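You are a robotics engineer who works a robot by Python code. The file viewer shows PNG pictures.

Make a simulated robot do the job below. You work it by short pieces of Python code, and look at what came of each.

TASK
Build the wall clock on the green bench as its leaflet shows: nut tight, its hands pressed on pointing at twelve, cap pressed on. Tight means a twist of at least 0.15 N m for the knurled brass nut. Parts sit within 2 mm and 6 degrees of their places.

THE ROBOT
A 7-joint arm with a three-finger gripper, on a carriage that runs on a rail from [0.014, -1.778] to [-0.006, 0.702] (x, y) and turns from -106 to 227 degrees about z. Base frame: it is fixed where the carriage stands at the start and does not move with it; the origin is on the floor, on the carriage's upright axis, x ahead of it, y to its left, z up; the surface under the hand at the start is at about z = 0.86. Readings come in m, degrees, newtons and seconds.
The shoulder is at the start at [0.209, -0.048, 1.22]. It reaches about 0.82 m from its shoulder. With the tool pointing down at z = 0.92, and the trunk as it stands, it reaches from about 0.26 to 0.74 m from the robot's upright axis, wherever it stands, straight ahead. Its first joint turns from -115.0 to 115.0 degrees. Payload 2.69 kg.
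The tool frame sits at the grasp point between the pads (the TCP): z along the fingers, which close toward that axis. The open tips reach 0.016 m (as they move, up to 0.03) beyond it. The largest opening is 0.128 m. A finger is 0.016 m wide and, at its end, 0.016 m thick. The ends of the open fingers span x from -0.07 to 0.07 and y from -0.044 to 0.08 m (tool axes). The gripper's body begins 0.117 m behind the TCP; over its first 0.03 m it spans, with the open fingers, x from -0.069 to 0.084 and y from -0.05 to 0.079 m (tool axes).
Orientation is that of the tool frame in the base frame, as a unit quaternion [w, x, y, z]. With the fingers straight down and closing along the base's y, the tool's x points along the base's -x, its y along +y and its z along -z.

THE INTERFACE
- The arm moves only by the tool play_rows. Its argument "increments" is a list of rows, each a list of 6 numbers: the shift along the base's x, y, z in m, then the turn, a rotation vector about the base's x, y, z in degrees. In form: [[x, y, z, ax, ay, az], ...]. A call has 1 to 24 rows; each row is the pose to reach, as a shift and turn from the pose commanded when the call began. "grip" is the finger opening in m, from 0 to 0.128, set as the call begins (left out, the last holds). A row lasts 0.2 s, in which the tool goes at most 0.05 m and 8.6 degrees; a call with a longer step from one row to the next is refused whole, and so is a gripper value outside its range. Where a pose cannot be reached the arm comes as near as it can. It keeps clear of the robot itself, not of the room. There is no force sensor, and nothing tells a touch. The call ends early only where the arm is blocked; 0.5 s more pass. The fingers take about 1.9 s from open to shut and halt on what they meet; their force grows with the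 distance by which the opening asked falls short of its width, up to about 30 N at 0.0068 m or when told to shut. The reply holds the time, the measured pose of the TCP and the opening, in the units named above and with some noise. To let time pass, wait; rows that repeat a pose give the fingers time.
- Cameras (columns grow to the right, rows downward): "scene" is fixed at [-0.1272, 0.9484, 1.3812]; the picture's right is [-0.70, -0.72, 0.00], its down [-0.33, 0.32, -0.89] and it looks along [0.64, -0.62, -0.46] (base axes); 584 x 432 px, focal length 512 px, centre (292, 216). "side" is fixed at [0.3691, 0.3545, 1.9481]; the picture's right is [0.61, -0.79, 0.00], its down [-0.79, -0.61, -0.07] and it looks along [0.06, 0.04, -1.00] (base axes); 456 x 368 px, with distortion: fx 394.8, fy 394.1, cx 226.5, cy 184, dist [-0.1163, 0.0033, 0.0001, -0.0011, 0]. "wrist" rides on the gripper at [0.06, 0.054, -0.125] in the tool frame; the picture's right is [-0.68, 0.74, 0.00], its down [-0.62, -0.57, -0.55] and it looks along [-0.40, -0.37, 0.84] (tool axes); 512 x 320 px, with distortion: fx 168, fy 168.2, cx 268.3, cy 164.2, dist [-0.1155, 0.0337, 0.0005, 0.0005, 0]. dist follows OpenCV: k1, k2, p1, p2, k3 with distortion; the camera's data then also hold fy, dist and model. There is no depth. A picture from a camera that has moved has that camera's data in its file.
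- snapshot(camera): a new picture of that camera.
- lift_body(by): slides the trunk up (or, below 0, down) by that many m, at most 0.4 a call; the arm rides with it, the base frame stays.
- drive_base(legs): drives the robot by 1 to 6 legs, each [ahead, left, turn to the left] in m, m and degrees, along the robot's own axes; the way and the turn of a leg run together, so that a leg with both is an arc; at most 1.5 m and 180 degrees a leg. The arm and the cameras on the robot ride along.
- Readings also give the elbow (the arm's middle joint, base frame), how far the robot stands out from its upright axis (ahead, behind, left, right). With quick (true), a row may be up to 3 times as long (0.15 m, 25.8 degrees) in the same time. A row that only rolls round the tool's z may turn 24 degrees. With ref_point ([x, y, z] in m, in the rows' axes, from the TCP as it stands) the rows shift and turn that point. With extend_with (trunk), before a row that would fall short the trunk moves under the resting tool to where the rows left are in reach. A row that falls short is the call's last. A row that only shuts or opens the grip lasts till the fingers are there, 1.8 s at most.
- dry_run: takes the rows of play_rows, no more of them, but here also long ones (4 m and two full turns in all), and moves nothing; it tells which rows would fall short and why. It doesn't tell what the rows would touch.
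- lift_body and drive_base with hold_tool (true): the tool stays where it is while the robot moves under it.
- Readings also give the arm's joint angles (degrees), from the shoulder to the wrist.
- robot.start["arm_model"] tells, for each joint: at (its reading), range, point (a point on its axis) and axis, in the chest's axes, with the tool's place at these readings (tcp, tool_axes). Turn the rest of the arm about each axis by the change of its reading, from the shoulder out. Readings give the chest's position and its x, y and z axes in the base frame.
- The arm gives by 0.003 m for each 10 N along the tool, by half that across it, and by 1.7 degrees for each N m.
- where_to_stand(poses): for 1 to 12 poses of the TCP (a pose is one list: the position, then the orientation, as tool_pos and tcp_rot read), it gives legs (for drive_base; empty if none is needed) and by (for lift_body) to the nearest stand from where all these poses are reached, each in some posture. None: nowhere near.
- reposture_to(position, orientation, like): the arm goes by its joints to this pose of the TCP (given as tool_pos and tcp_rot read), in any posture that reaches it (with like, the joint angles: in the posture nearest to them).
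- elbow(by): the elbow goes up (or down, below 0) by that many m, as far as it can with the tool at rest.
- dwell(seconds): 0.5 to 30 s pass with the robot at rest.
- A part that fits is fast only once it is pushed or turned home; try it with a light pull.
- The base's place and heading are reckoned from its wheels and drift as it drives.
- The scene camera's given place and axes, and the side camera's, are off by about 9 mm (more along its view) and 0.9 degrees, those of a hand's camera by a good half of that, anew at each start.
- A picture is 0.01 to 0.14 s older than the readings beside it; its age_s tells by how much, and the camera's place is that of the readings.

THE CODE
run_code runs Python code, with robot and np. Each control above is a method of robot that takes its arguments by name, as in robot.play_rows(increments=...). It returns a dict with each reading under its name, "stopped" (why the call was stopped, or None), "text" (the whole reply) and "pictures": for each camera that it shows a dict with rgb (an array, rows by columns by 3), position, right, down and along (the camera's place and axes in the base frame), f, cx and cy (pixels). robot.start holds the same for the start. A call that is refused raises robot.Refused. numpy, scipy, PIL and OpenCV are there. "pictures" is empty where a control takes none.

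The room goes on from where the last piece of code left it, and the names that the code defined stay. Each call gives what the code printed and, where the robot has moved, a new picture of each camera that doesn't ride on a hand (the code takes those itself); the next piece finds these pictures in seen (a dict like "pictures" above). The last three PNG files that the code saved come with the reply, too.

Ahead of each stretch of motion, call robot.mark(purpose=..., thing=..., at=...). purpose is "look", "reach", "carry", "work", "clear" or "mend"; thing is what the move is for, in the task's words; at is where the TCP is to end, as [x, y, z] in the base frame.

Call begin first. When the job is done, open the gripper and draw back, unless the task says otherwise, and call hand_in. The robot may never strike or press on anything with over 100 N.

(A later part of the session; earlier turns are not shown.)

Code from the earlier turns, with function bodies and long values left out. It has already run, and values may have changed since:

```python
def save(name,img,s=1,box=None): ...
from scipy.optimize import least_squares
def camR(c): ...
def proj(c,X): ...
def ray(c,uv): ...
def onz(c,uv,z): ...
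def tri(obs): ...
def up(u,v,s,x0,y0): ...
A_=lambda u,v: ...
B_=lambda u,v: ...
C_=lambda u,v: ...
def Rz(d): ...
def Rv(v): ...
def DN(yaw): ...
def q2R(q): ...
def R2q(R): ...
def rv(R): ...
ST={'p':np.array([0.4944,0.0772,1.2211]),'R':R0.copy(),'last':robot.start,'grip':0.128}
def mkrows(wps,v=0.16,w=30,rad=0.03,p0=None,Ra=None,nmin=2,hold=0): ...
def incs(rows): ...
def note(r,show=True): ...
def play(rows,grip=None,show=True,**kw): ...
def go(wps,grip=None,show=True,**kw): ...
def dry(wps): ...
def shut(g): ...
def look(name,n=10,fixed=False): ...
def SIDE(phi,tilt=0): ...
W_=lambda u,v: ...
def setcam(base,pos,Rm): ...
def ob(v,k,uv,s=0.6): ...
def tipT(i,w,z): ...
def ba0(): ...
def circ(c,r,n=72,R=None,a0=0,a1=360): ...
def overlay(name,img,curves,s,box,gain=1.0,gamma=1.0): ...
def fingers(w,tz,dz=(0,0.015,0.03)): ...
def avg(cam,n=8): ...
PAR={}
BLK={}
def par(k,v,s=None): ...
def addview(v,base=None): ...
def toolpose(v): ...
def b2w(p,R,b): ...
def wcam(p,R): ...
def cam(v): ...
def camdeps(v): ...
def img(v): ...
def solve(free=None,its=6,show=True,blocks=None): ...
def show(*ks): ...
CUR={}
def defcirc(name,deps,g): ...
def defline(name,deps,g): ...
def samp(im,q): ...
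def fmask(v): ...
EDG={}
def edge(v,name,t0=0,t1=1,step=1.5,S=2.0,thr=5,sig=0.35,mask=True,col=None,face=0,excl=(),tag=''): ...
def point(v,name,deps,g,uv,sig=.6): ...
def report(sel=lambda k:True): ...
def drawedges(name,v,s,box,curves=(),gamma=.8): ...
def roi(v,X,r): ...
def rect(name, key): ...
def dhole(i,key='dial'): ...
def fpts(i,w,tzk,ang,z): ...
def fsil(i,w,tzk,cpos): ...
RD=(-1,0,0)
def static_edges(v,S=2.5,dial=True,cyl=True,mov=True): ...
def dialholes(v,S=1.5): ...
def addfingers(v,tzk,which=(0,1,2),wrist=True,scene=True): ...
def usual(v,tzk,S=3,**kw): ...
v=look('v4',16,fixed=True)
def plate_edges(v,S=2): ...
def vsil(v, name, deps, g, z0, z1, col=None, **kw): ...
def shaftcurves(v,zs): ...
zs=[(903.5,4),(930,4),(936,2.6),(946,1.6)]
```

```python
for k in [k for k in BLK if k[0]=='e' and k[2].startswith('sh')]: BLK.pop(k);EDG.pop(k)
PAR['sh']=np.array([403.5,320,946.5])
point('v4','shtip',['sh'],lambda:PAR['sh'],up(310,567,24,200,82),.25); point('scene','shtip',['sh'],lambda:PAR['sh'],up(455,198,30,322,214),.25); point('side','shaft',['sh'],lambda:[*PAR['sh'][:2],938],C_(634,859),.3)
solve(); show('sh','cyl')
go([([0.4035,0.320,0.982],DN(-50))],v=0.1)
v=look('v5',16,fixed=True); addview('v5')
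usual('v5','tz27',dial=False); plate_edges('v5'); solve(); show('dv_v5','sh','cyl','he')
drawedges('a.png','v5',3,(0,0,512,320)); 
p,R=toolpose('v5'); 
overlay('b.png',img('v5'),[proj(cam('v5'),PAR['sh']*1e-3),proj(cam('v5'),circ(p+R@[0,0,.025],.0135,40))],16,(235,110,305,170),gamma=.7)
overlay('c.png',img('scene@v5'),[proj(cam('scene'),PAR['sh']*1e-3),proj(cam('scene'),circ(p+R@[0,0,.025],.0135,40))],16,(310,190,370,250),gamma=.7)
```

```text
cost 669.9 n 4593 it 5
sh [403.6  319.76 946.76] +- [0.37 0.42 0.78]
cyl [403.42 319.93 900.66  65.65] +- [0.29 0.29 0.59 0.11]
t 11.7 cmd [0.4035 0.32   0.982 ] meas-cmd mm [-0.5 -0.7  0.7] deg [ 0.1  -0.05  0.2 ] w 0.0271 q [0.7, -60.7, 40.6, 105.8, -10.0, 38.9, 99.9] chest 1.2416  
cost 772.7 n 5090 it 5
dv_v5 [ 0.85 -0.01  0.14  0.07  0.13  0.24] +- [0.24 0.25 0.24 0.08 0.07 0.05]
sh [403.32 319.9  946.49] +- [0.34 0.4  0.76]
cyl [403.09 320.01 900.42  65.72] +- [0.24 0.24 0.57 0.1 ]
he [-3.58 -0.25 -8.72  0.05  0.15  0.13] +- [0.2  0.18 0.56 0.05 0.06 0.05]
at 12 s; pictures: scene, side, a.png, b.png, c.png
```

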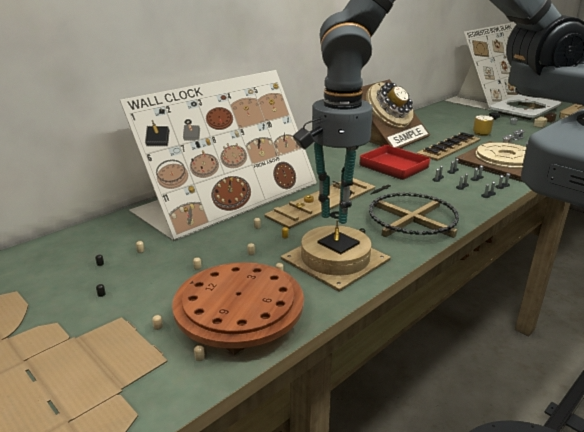

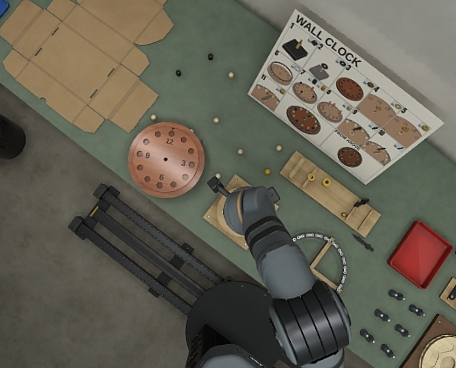

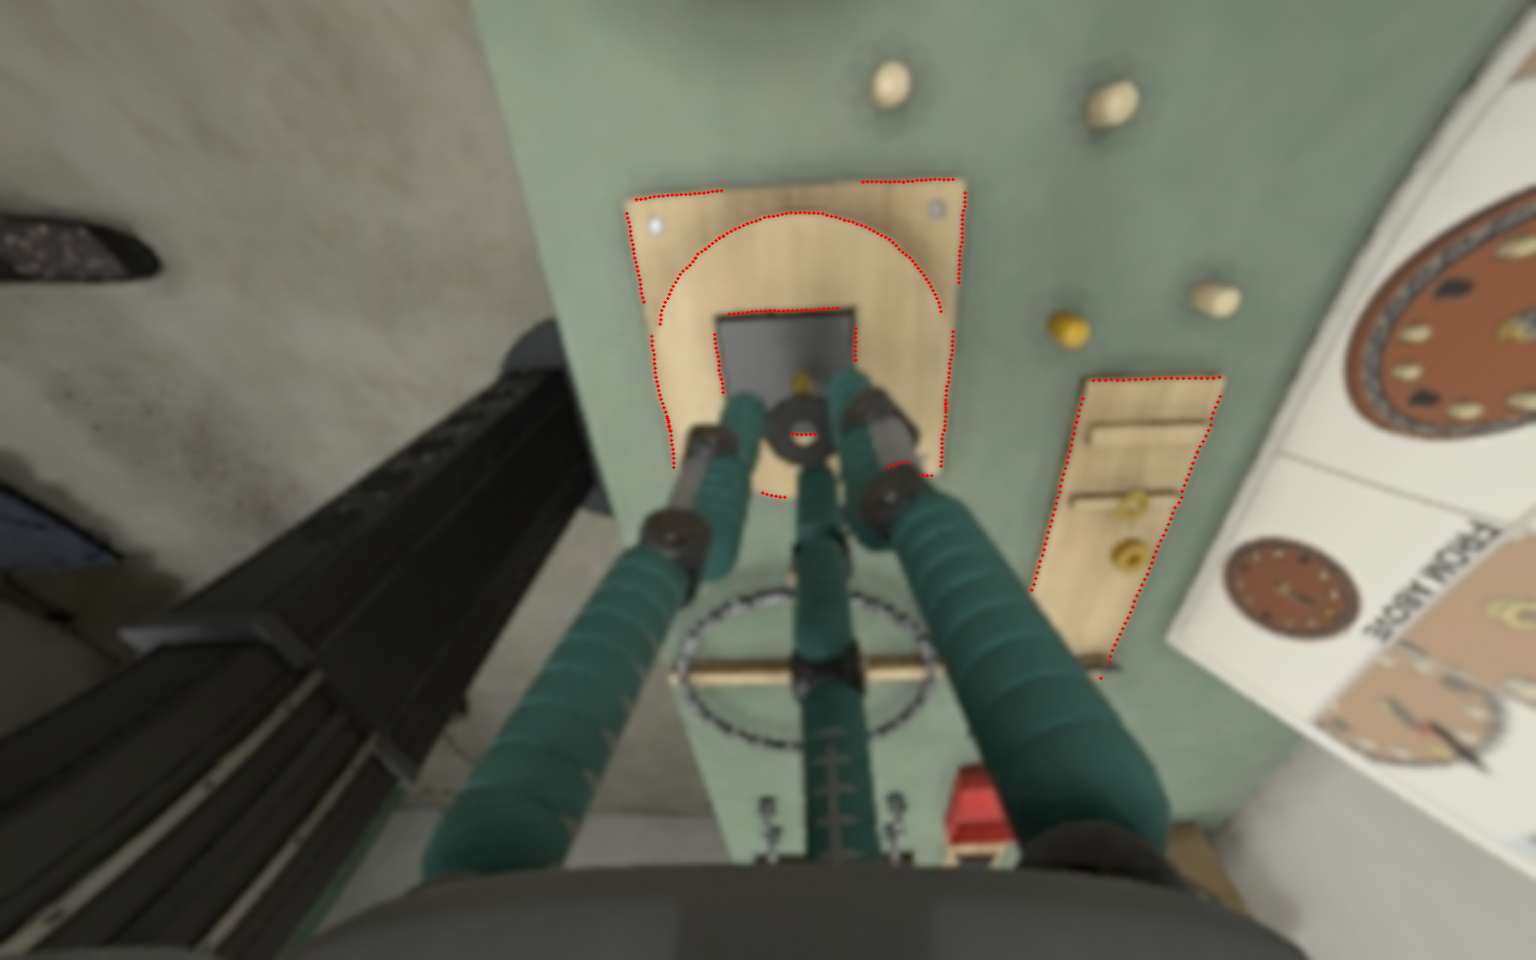

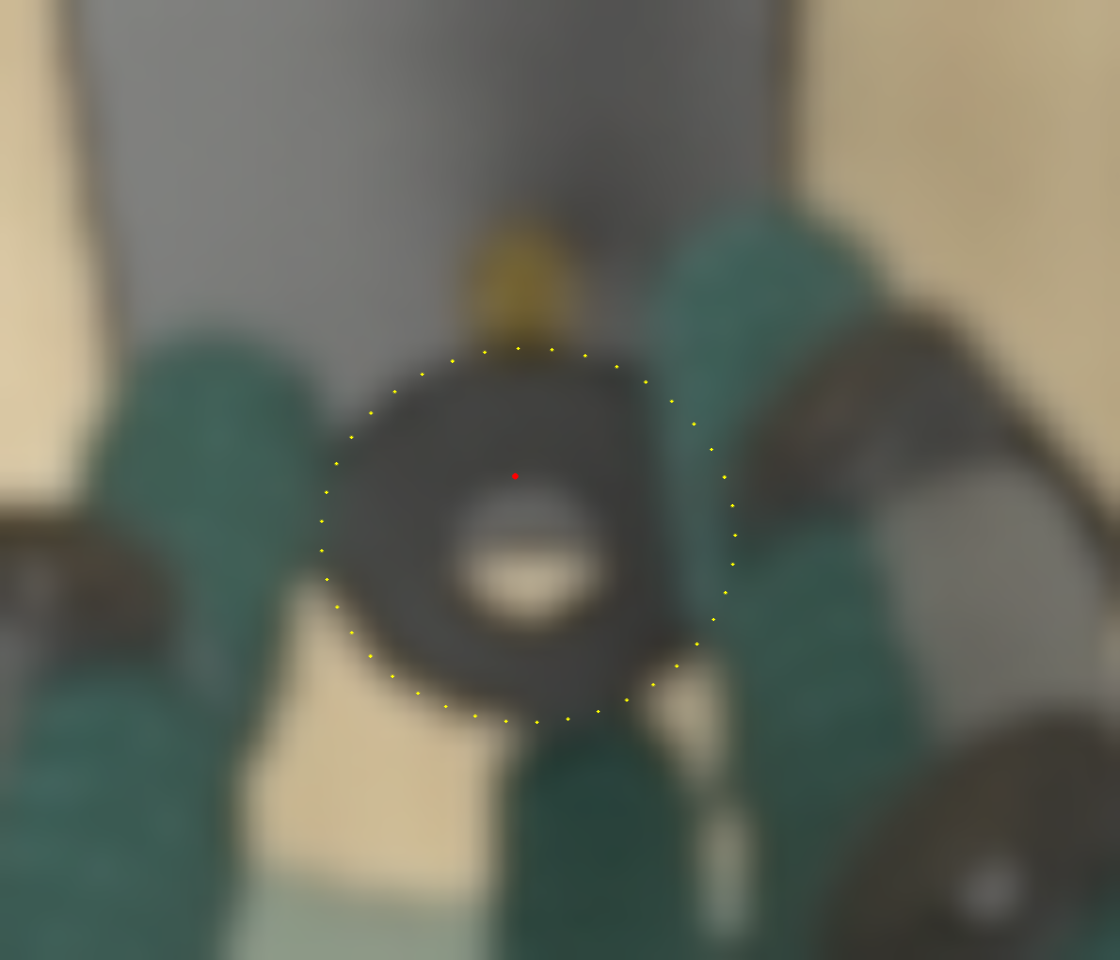

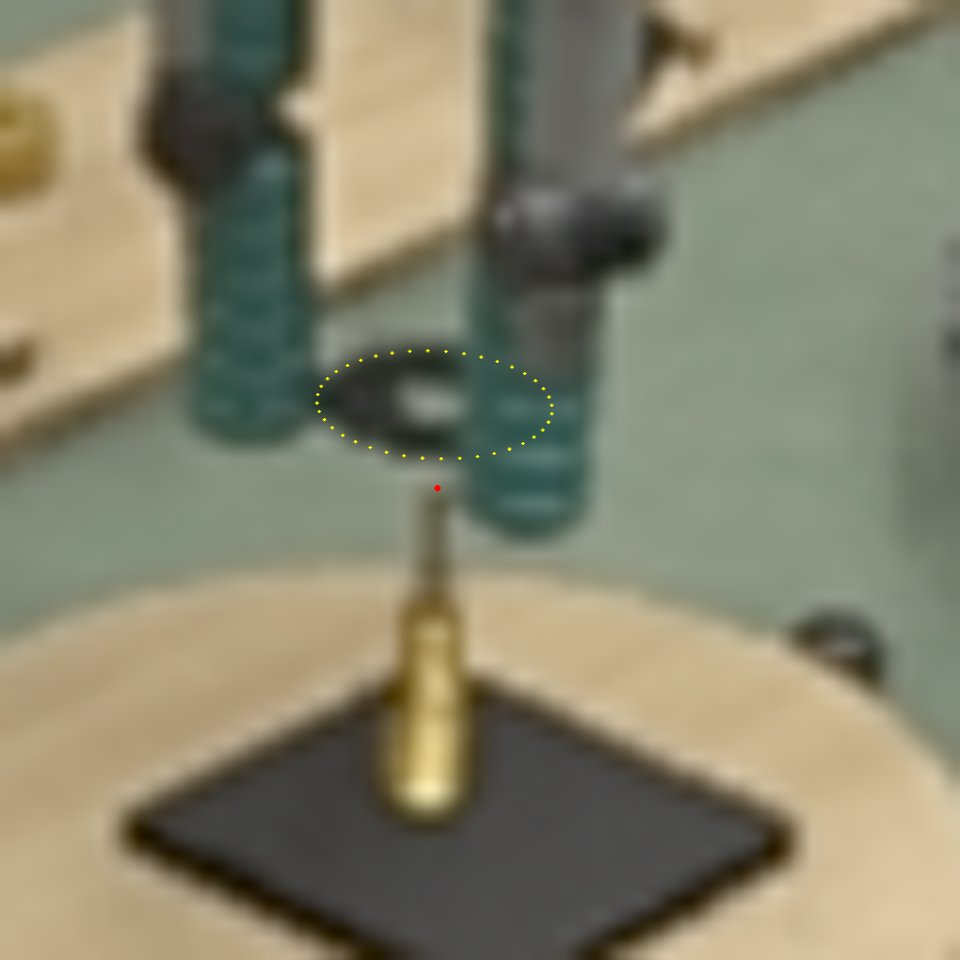

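```python
go([([0.4026,0.320,0.961],None)],v=0.04)
v=look('v6',16,fixed=True); addview('v6')
usual('v6','tz27',dial=False); plate_edges('v6'); solve(); show('dv_v6','dv_v5','sh','cyl','he')
p,R=toolpose('v6'); print(p+R@[0,0,.026])
overlay('b.png',img('v6'),[proj(cam('v6'),PAR['sh']*1e-3),proj(cam('v6'),circ(p+R@[0,0,.025],.0135,40))],16,(235,110,305,170),gamma=.7)
overlay('c.png',img('scene@v6'),[proj(cam('scene'),PAR['sh']*1e-3),proj(cam('scene'),circ(p+R@[0,0,.025],.0135,40))],16,(310,195,370,255),gamma=.7)
```

```text
t 13.2 cmd [0.4026 0.32   0.961 ] meas-cmd mm [-0.1 -0.8  0.2] deg [ 0.1  -0.05  0.2 ] w 0.0271 q [1.1, -61.1, 43.9, 105.8, -9.1, 35.1, 100.9] chest 1.2416  
cost 880.8 n 5616 it 5
dv_v6 [ 1.03 -0.41  0.54 -0.    0.04  0.23] +- [0.21 0.22 0.22 0.07 0.06 0.05]
dv_v5 [0.56 0.21 0.03 0.07 0.12 0.21] +- [0.21 0.22 0.22 0.07 0.06 0.05]
sh [403.04 320.07 946.14] +- [0.32 0.38 0.76]
cyl [402.79 320.2  900.11  65.82] +- [0.21 0.21 0.56 0.09]
he [-3.58 -0.2  -8.78  0.05  0.17  0.12] +- [0.19 0.18 0.55 0.05 0.06 0.04]
[0.4036 0.3196 0.9355]
at 13 s; pictures: scene, side, b.png, c.png
```

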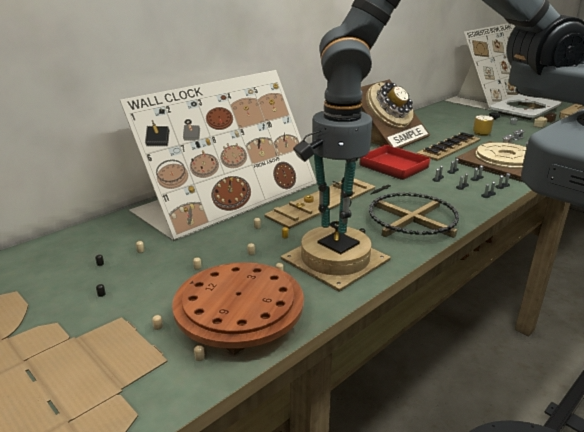

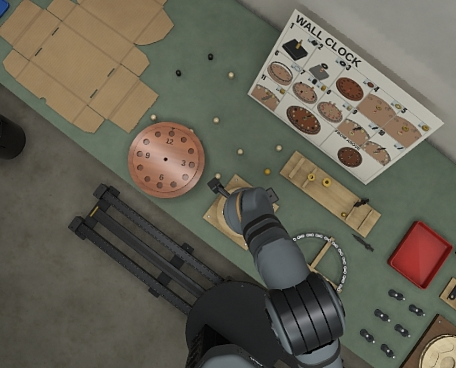

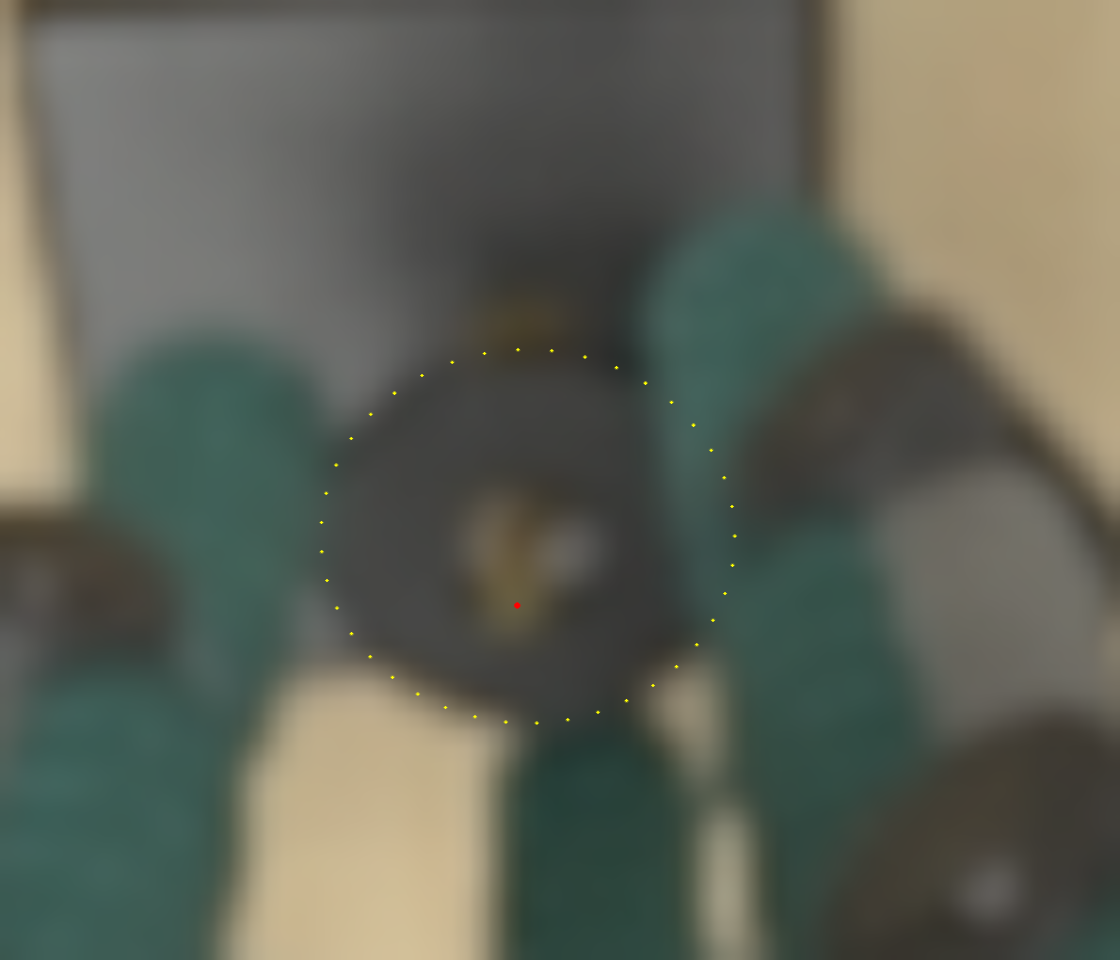

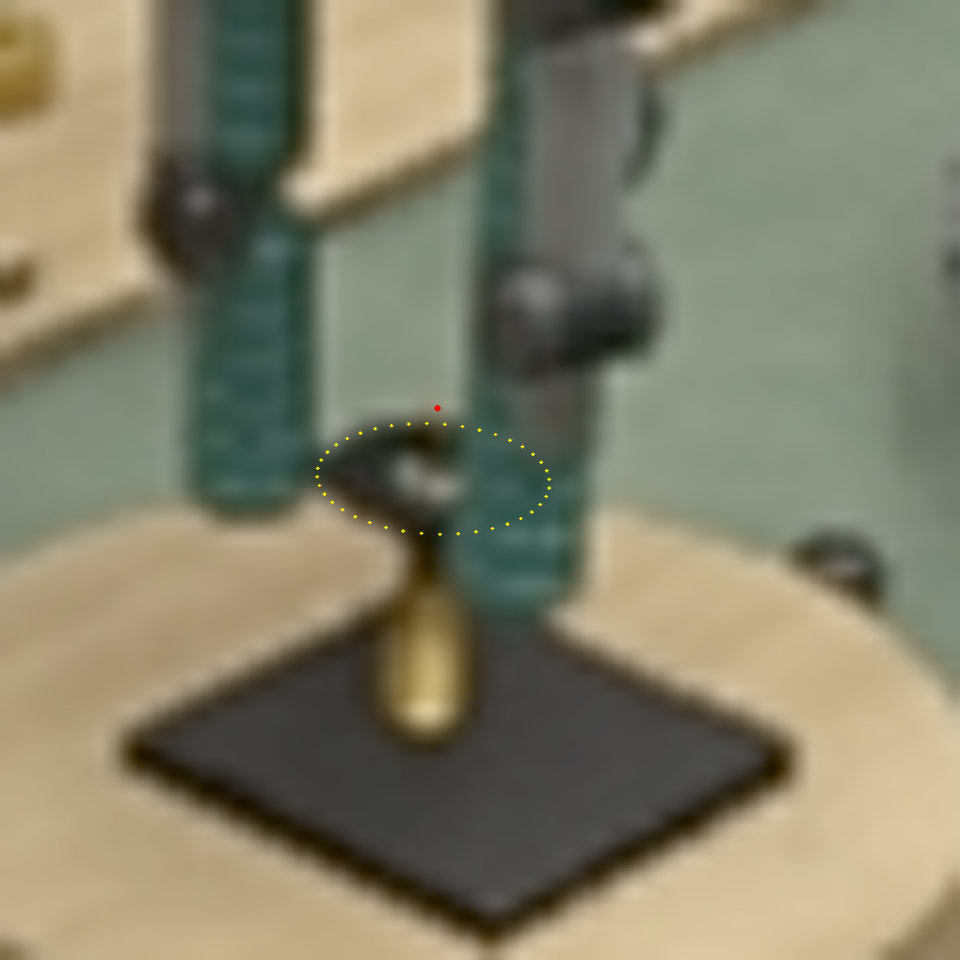

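```python
go([([0.4017,0.3204,0.959],None),([0.4017,0.3204,0.935],None)],v=0.025,rad=0.002)
v=look('v7',16,fixed=True); addview('v7')
usual('v7','tz27',dial=False); plate_edges('v7'); solve(); show('dv_v7','dv_v6','sh','cyl','he')
p,R=toolpose('v7'); print(p+R@[0,0,.026])
overlay('b.png',img('v7'),[proj(cam('v7'),PAR['sh']*1e-3),proj(cam('v7'),circ(p+R@[0,0,.025],.0135,40))],16,(235,110,305,170),gamma=.6)
overlay('c.png',img('scene@v7'),[proj(cam('scene'),PAR['sh']*1e-3),proj(cam('scene'),circ(p+R@[0,0,.025],.0135,40))],16,(310,200,370,260),gamma=.6)
```

```text
t 14.9 cmd [0.4017 0.3204 0.935 ] meas-cmd mm [-0.5  1.1 -0.1] deg [ 0.1  -0.05 -0.31] w 0.0271 q [1.1, -61.4, 48.0, 105.3, -7.9, 30.8, 102.8] chest 1.2416  
cost 1004.5 n 6161 it 5
dv_v7 [ 0.33  0.33  0.63  0.03  0.1  -0.16] +- [0.19 0.19 0.2  0.07 0.06 0.05]
dv_v6 [ 0.92 -0.53  0.42 -0.01  0.02  0.27] +- [0.19 0.2  0.2  0.07 0.06 0.05]
sh [402.94 319.98 945.89] +- [0.31 0.37 0.75]
cyl [402.72 320.07 899.89  65.83] +- [0.19 0.2  0.55 0.09]
he [-3.57 -0.09 -8.66  0.08  0.18  0.12] +- [0.18 0.17 0.55 0.05 0.05 0.04]
[0.402  0.3207 0.9096]
at 15 s; pictures: scene, side, b.png, c.png
```

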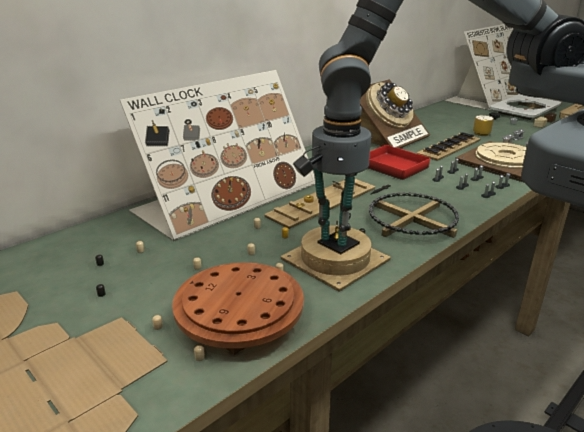

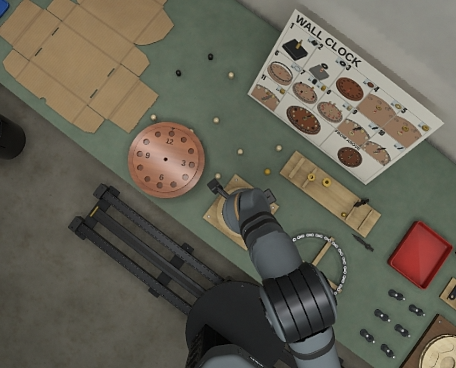

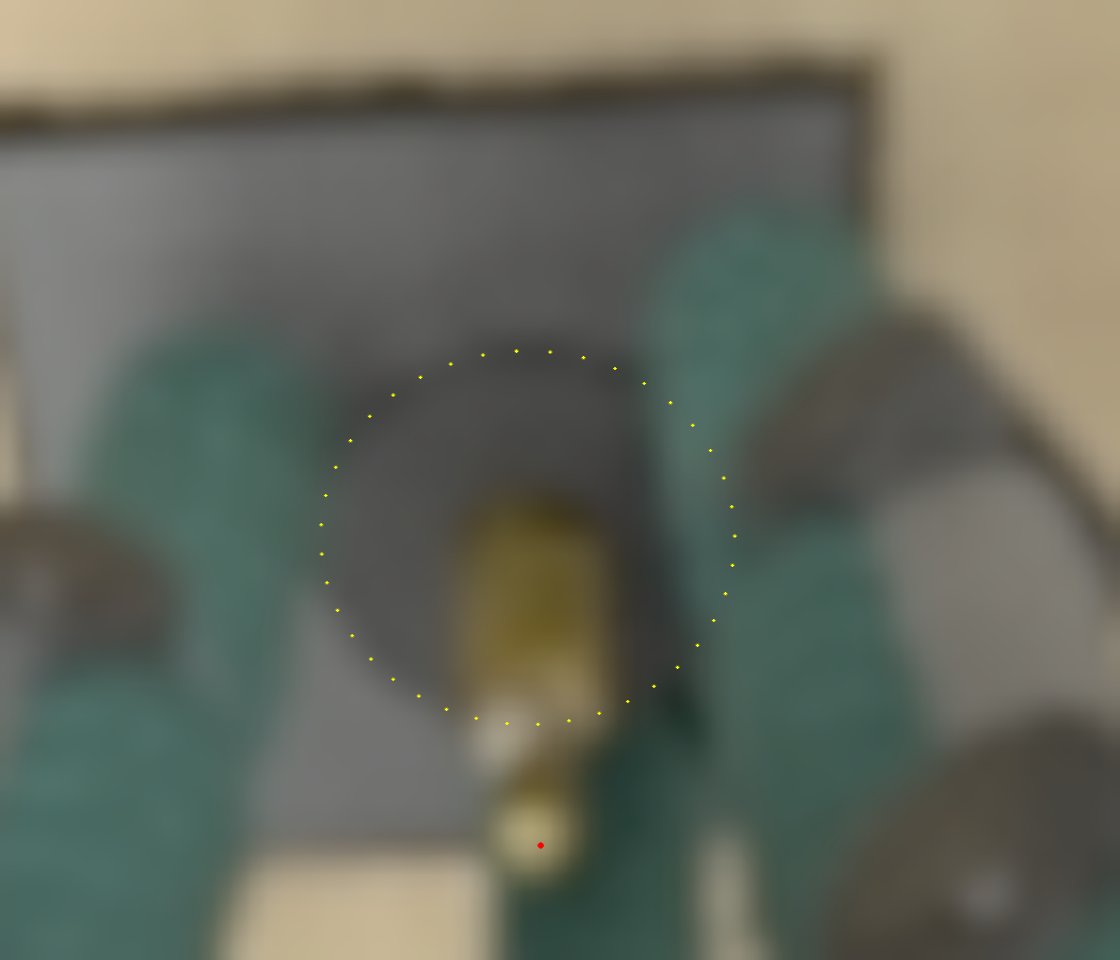

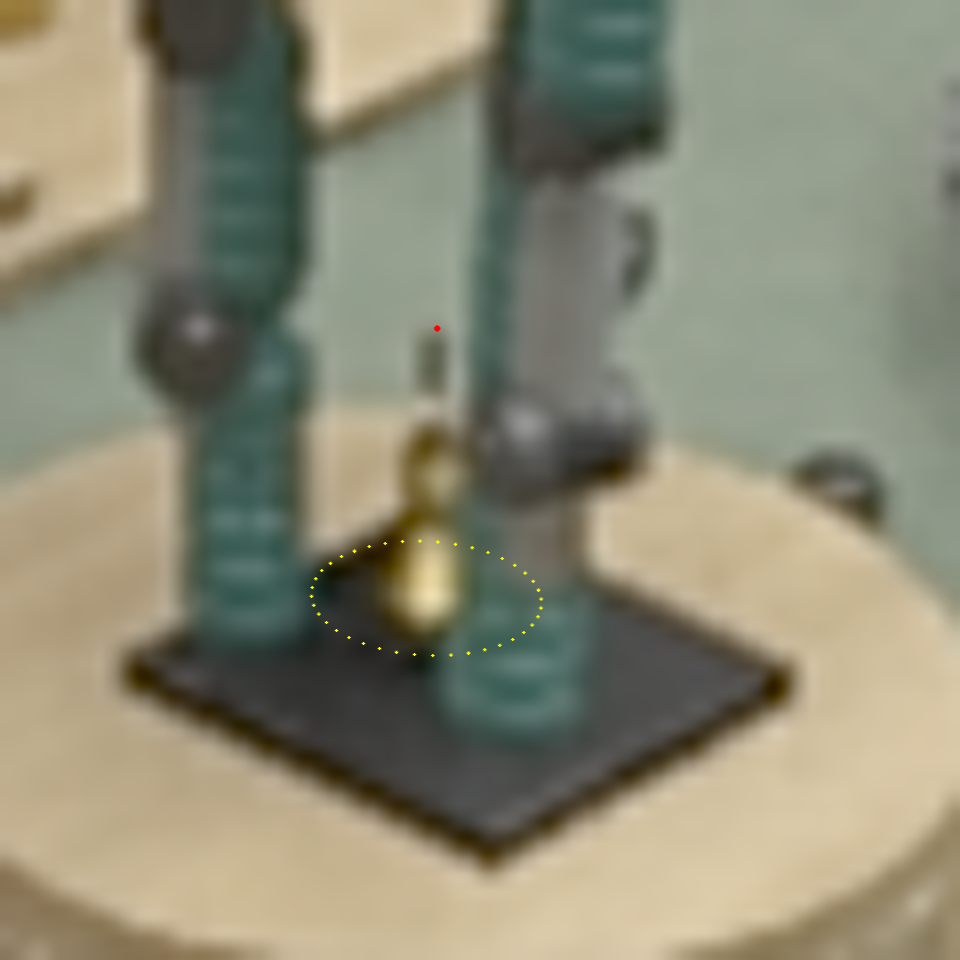

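```python
par('dbot',[889]); defcirc('dbot',['dial','drim','dbot'],lambda:(*PAR['dial'][:2],PAR['dbot'][0],PAR['drim'][1]))
show('dial','drim','tray','plate')
sc=cam('scene'); sd=cam('side')
ZB=0.862
print('rest',onz(sc,A_(770,822),ZB),onz(sc,A_(737,797),ZB),onz(sc,A_(818,797),ZB),onz(sd,C_(432,500),.885),onz(cam('v2'),W_(1435,250),ZB),onz(cam('v2'),W_(1490,210),ZB+.02))
print('edge',onz(sc,A_(868,948),ZB),onz(sc,A_(1248,680),ZB),onz(sc,B_(730,892),ZB),onz(sd,C_(0,665),ZB),onz(sd,C_(960,1392),ZB),onz(cam('v5'),W_(470,0),ZB),onz(cam('v5'),W_(555,320),ZB))
print('peg',onz(sc,A_(597,815),.871))
overlay('a.png',img('scene'),[proj(sc,CUR['dbot'][1](np.linspace(0,1,60)))],9,(165,255,315,370),gamma=.55)
overlay('b.png',img('v2'),[proj(cam('v2'),CUR['dbot'][1](np.linspace(0,1,90)))],9,(420,30,512,150),gamma=.55)
overlay('c.png',img('v1'),[proj(cam('v1'),CUR['dbot'][1](np.linspace(0,1,90)))],10,(400,0,512,80),gamma=.55)
```

```text
dial [390.44 565.02 909.56  87.97  25.5 ] +- [0.34 0.36 0.57 0.19 0.09]
drim [901.89 102.92] +- [0.57 0.16]
tray [594.09 151.56 866.55  40.12 150.34   0.51] +- [0.27 0.29 0.56 0.07 0.21 0.06]
plate [402.42 320.2  867.38  75.06  74.92   0.54] +- [0.19 0.2  0.56 0.1  0.1  0.06]
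rest [0.3301 0.6242 0.862 ] [0.3453 0.6247 0.862 ] [0.3286 0.6073 0.862 ] [0.4921 0.5253 0.885 ] [0.4496 0.5077 0.862 ] [0.4416 0.4876 0.882 ]
edge [0.2718 0.6354 0.862 ] [0.2761 0.4749 0.862 ] [0.2749 0.3699 0.862 ] [0.275  0.6628 0.862 ] [ 0.2804 -0.0042  0.862 ] [0.2792 0.4678 0.862 ] [0.2777 0.3428 0.862 ]
peg [0.3591 0.6645 0.871 ]
at 15 s; pictures: a.png, b.png, c.png
```

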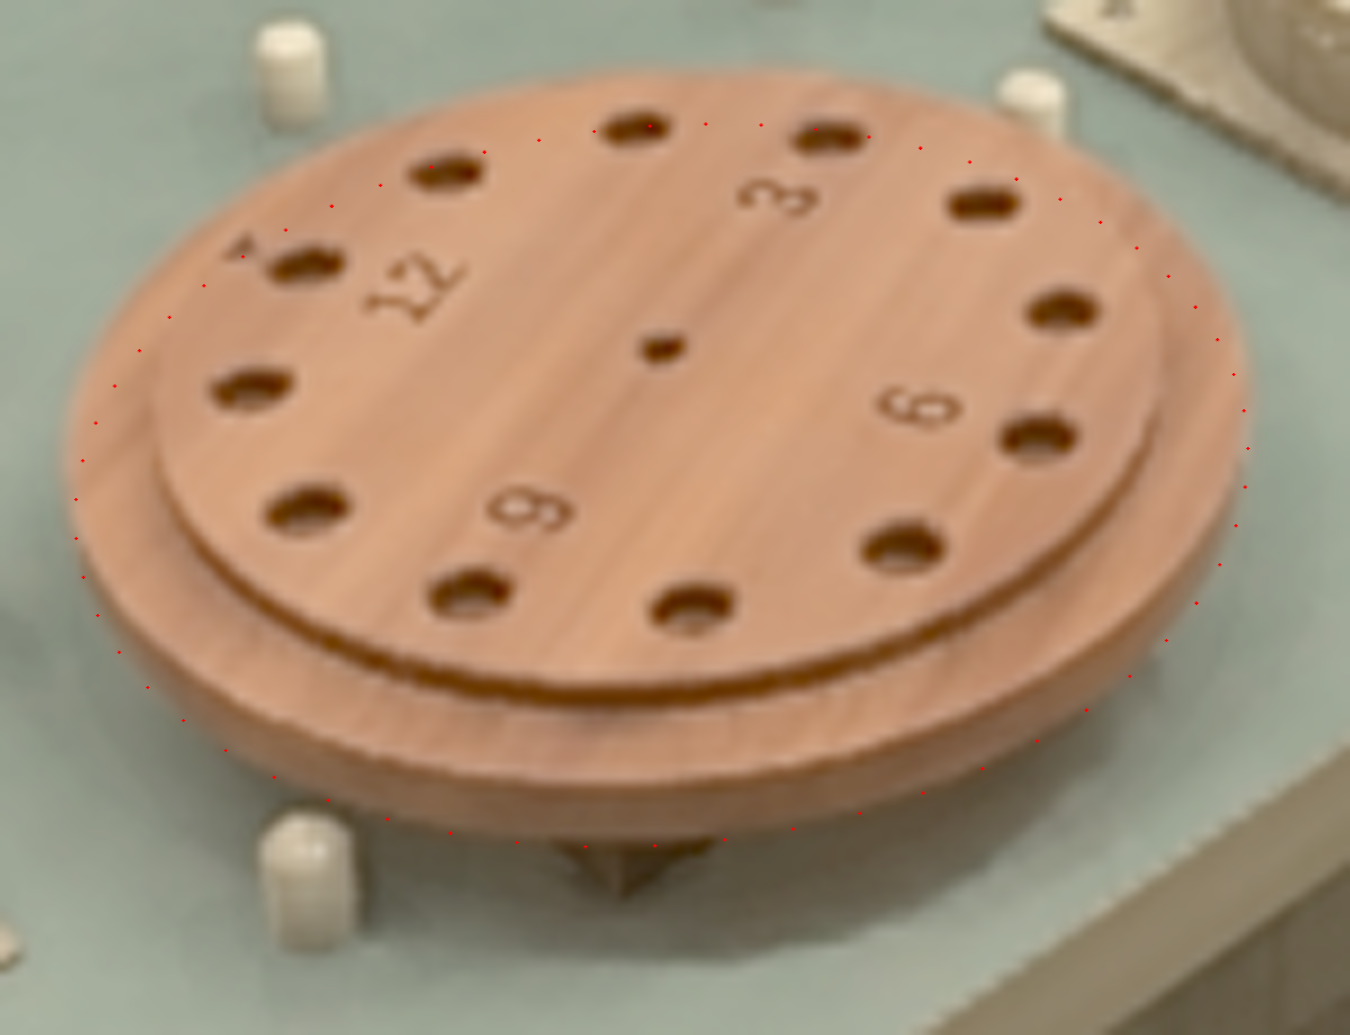

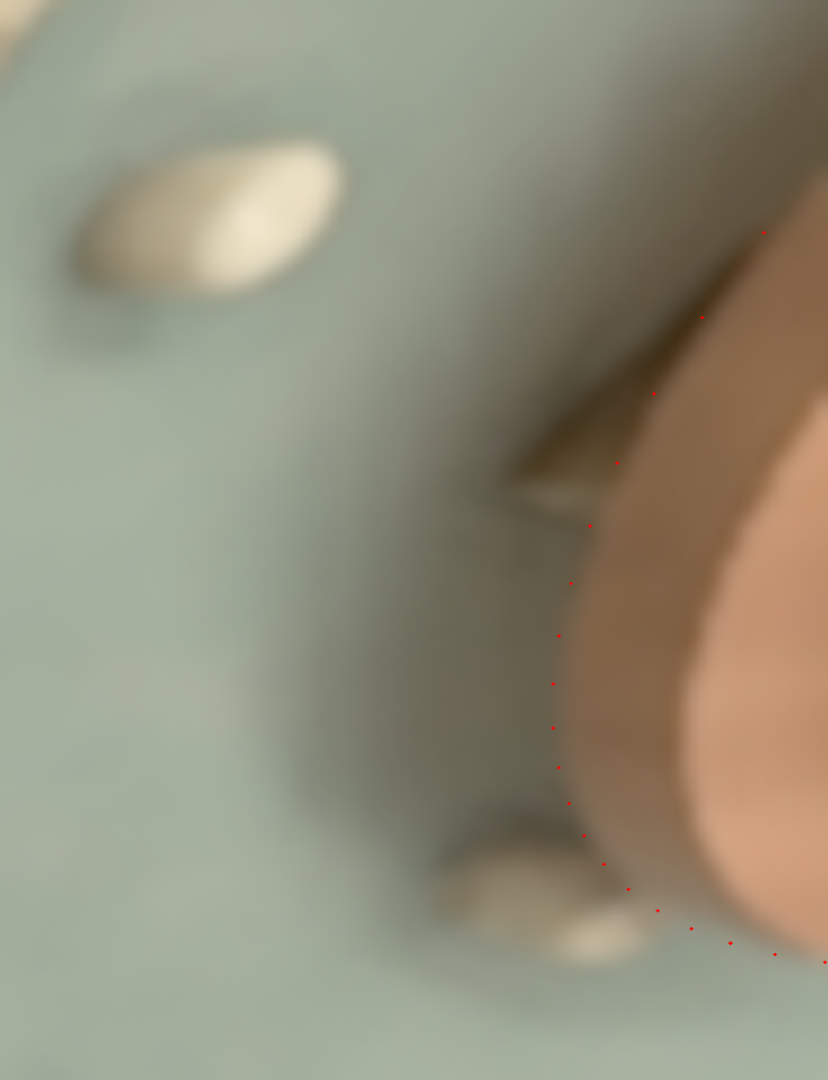

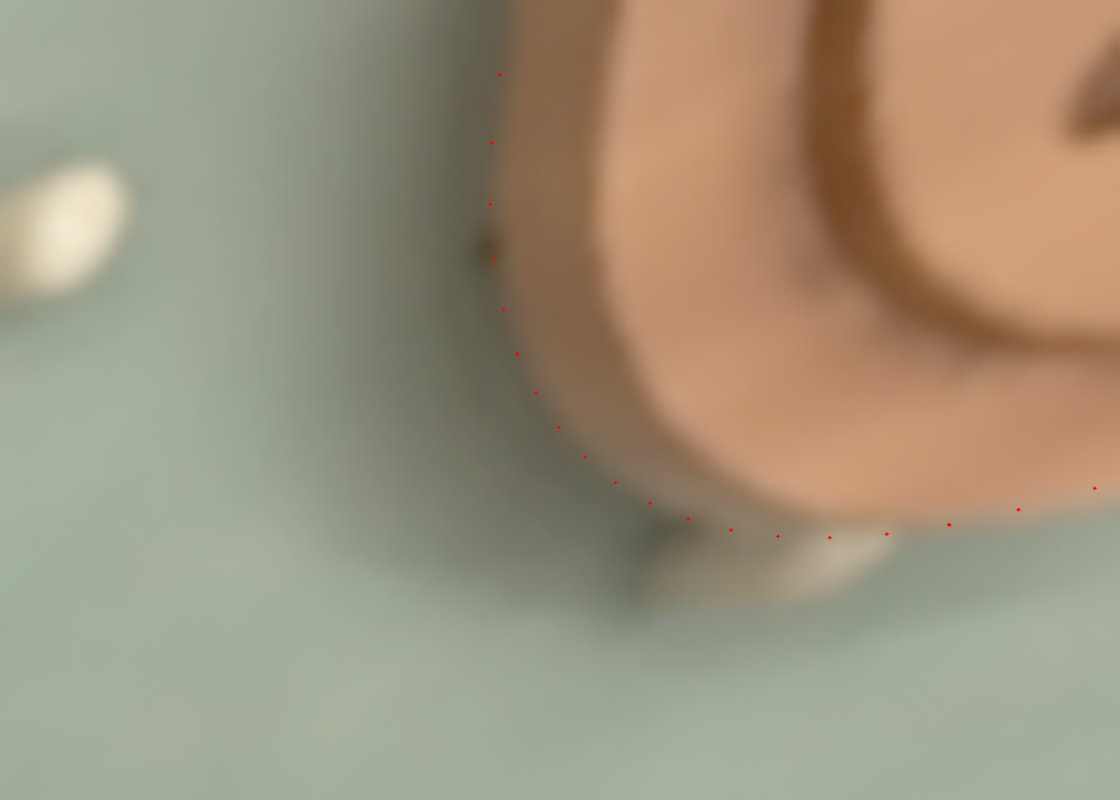

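```python
for v in('scene','v1','v2'):
    PAR['dbot'][0]=890; edge(v,'dbot',face=-.6,col=(-1,.3,.5),S=2,thr=2)
solve(show=False); show('dbot','drim','dial')
AM=robot.start['arm_model']; CH=np.array([0,0,1.2409])
def fk(q,chest=CH,hd=0):
    Rm=np.eye(3);t=np.zeros(3);pts_=[]
    for i in range(7):
        pt=np.array(AM['point'][i]);ax=np.array(AM['axis'][i]); pts_.append(Rm@pt+t)
        Q=Rv(ax/np.linalg.norm(ax)*(q[i]-AM['at'][i])); t=Rm@(pt-Q@pt)+t; Rm=Rm@Q
    H=Rz(hd); return H@(Rm@AM['tcp']+t)+chest,H@Rm@np.array(AM['tool_axes']).T,np.array(pts_)@H.T+chest
print(fk(ST['last']['joint angles'])[0],ST['last']['tool_pos'])
def SIDEF(phi,flip=False,tilt=0): return SIDE(phi,tilt)@(Rz(180) if flip else np.eye(3))
def dialpath(ph,flip,d=0.072):
    a=SIDEF(ph,flip);b=SIDEF(ph-25,flip); za=0.9057 if flip else 0.894; D=np.array([.3904,.565,za]); S=np.array([.4028,.320,za+.016]); L=d+0.0295
    return [([0.4017,0.3204,0.99],None),(D-a[:,2]*(L+.06)+[0,0,.05],a),(D-a[:,2]*(L+.05),a),(D-a[:,2]*L,a),(D-a[:,2]*L+[0,0,.075],a),(S-b[:,2]*L+[0,0,.06],b),(S-b[:,2]*L,b),(S-b[:,2]*(L+.06),b)]
for ph,flip in((10,False),(15,False),(20,True),(25,True)):
    print(ph,flip,dry(dialpath(ph,flip)))
    poses=[[float(x) for x in list(p)+R2q(R)] for p,R in dialpath(ph,flip)[1:]]
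    print('   ',robot.where_to_stand(poses=poses)['text'].replace('\n',' '))
```

```text
dbot [889.99] +- [0.58]
drim [901.91 102.85] +- [0.57 0.15]
dial [390.43 564.94 909.53  87.96  25.52] +- [0.34 0.36 0.56 0.19 0.09]
[0.4022 0.3215 0.9346] [0.4012, 0.3215, 0.9349]
10 False would fall short: row 2, 3, 4, 5, 6, 7, 8 (row 2: joint 2, 7 at its end (1 is at the shoulder); short by 0.168 m and 57.0 degrees; another posture of the arm reaches the last pose; with extend_with the robot looks for a place from which the rows are in reach)
    legs: [[-0.0007, 0.0828, 0.0], [0.0, 0.0, 15.0]] by: -0.3
15 False would fall short: row 2, 3, 4, 5, 6, 7, 8 (row 2: joint 2, 7 at its end (1 is at the shoulder); short by 0.166 m and 58.0 degrees; another posture of the arm reaches the last pose; with extend_with the robot looks for a place from which the rows are in reach)
    legs: [[0.0, 0.0, 30.0]] by: -0.2
20 True every row is in reach
    legs: [[-0.0006, 0.069, 0.0]] by: -0.3
25 True every row is in reach
    legs: [[0.0, 0.0, 15.0]] by: -0.2
at 15 s; pictures: scene, side
```

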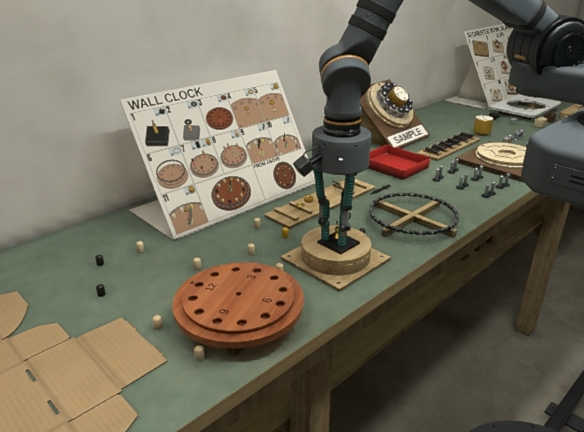

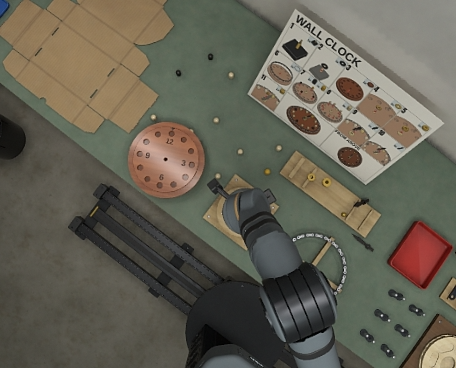

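```python
def ik(p,R,q0,chest=CH,hd=0,wt=0.02):
    lo,hi=np.array(AM['range']).T
    def f(q):
        a,b,_=fk(q,chest,hd); return np.r_[(a-p)*1e3,rv(b@R.T)*3,(q-q0)*wt]
    s=least_squares(f,np.clip(q0,lo+.1,hi-.1),bounds=(lo,hi)); return s.x,np.linalg.norm(s.fun[:6])
PH=20.5
def pitched(phi,pitch,yaw):   # tool down with this yaw, then swung up toward azimuth phi
    return Rv(np.array([np.sin(np.radians(phi)),-np.cos(np.radians(phi)),0])*pitch)@DN(yaw)
RA=SIDEF(PH,True); print(np.abs(pitched(PH,90,PH+90)-RA).max())
D=np.array([.3904,.565,.9095])
def dpose(d,z,R=RA,C=D): q=C-R[:,2]*(d+0.0295); q[2]=z; return q
pre=dpose(0.13,0.925)
w=[([0.4017,0.3204,0.995],DN(-50))]
for s in np.linspace(0,1,7)[1:]:
    p=np.array([0.4017,0.3204,0.995])*(1-s)+s*np.array([pre[0],pre[1],0.975]); p[2]+=0.03*np.sin(np.pi*s)
    w.append((p,pitched(PH,90*s,-50+(PH+140)*s)))
w.append((pre,RA)); WD=w
RB=SIDEF(PH-25,True); S=np.array([.4028,.32,.926])
rest=[(dpose(.13,.9095),RA),(dpose(.069,.9095),RA),(dpose(.069,.985),RA),(dpose(.069,.985,RB,S),RB),(dpose(.069,.922,RB,S),RB),(dpose(.13,.922,RB,S),RB)]
print(dry(w+rest))
q=np.array(ST['last']['joint angles'])
for p,R in w+rest:
    q,e=ik(np.array(p),R,q); print(np.array(p),q.round(0),round(e,2),'elbow',fk(q)[2][3],'wrist',fk(q)[2][5])
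```

```text
3.958184133321944e-16
every row is in reach
[0.4017 0.3204 0.995 ] [  0. -61.  38. 106. -11.  41.  99.] 0.0 elbow [0.3198 0.1778 1.4438] wrist [0.4017 0.3204 1.275 ]
[0.3749 0.3519 1.0067] [  5. -80.  36. 112. -36.  31. 115.] 0.02 elbow [0.2669 0.1758 1.4539] wrist [0.3071 0.3265 1.2771]
[0.3481 0.3833 1.0143] [  9. -99.  40. 110. -68.  39. 127.] 0.02 elbow [0.2162 0.1852 1.4394] wrist [0.217  0.3343 1.2568]
[0.3214 0.4148 1.015 ] [   2. -105.   47.  109.  -88.   55.  122.] 0.01 elbow [0.1645 0.2214 1.4114] wrist [0.1359 0.3454 1.213 ]
[0.2946 0.4462 1.0076] [ -12. -102.   58.  106.  -98.   73.  105.] 0.01 elbow [0.107  0.2724 1.3623] wrist [0.0674 0.3613 1.1477]
[0.2678 0.4777 0.9933] [ -30.  -91.   73.   98. -105.   92.   81.] 0.01 elbow [0.0499 0.3234 1.2911] wrist [0.0145 0.383  1.0658]
[0.241  0.5091 0.975 ] [ -50.  -72.   90.   85. -115.  111.   49.] 0.02 elbow [0.0083 0.3638 1.204 ] wrist [-0.0213  0.4111  0.975 ]
[0.241  0.5091 0.925 ] [ -54.  -67.  101.   74. -115.  111.   49.] 0.01 elbow [0.0079 0.3632 1.1539] wrist [-0.0213  0.4111  0.925 ]
[0.241  0.5091 0.9095] [ -56.  -65.  104.   71. -115.  111.   48.] 0.0 elbow [0.0084 0.3617 1.138 ] wrist [-0.0213  0.4111  0.9095]
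[0.2981 0.5305 0.9095] [ -51.  -61.  104.   69. -124.  110.   47.] 0.0 elbow [0.0594 0.3729 1.1363] wrist [0.0359 0.4325 0.9095]
[0.2981 0.5305 0.985 ] [ -45.  -68.   89.   85. -123.  110.   48.] 0.01 elbow [0.0598 0.3756 1.2124] wrist [0.0359 0.4325 0.985 ]
[0.3046 0.3277 0.985 ] [-35. -87.  87.  97. -87. 106.  60.] 0.01 elbow [0.0347 0.3351 1.22  ] wrist [0.0255 0.3497 0.985 ]
[0.3046 0.3277 0.922 ] [-40. -82. 100.  85. -87. 106.  60.] 0.01 elbow [0.0344 0.3354 1.1571] wrist [0.0255 0.3497 0.922 ]
[0.2438 0.3325 0.922 ] [-48. -82. 100.  80. -81. 109.  55.] 0.0 elbow [-0.0133  0.3283  1.1552] wrist [-0.0353  0.3545  0.922 ]
at 15 s; pictures: scene, side
```

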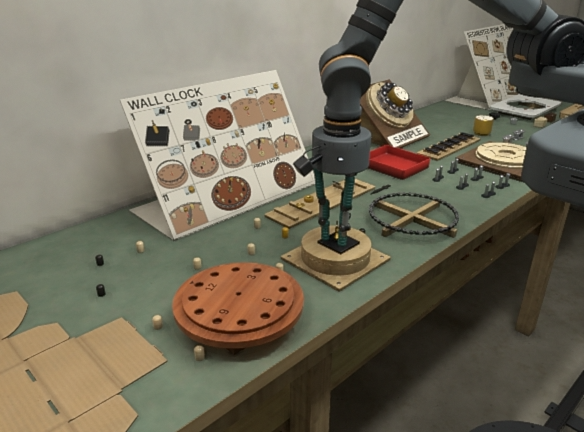

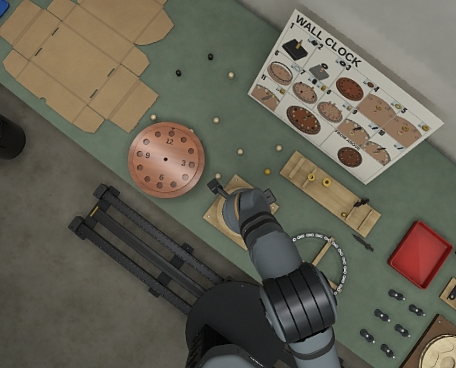

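```python
robot.mark(purpose='clear',thing='rubber washer',at=[0.4017,0.3204,0.995])
rows=[(ST['p'],ST['R'])]*2+mkrows([([0.4017,0.3204,0.995],DN(-15))],v=0.1,w=38)
play(rows,grip=0.044)
v=look('v8',12,fixed=True); addview('v8')
pre=dpose(0.13,0.912)
robot.mark(purpose='reach',thing='dial',at=[float(x) for x in dpose(.069,.9095)])
w=[]
for s in np.linspace(0,1,7)[1:]:
    p=np.array([0.4017,0.3204,0.995])*(1-s)+s*np.array([pre[0],pre[1],0.955]); p[2]+=0.035*np.sin(np.pi*s)
    w.append((p,pitched(PH,90*s,-15+(PH+105)*s)))
w.append((pre,RA))
rows=mkrows(w,v=0.16,w=40,rad=0.02); print(len(rows)); 
t=robot.dry_run(increments=incs(rows[:24]))['text']; print(t); assert 'every row' in t
save('a.png',v['rgb'],3); save('b.png',v['scene']['rgb'],12,(300,205,380,265))
play(rows)
v=look('v9',16,fixed=True); addview('v9'); save('c.png',v['rgb'],3)
```

```text
t 17.7 cmd [0.4017 0.3204 0.995 ] meas-cmd mm [-1.6 -0.7  0.3] deg [0.01 0.11 0.3 ] w 0.0436 q [0.7, -60.9, 38.4, 106.2, -10.4, 41.0, 64.3] chest 1.2416  
23
every row is in reach
t 22.7 cmd [0.241  0.5091 0.912 ] meas-cmd mm [-0.4 -2.4 -0.8] deg [ 0.27 -0.18  0.01] w 0.0436 q [-54.7, -66.7, 104.1, 69.7, -115.4, 111.4, 47.9] chest 1.2416
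at 23 s; pictures: scene, side, a.png, b.png, c.png
```

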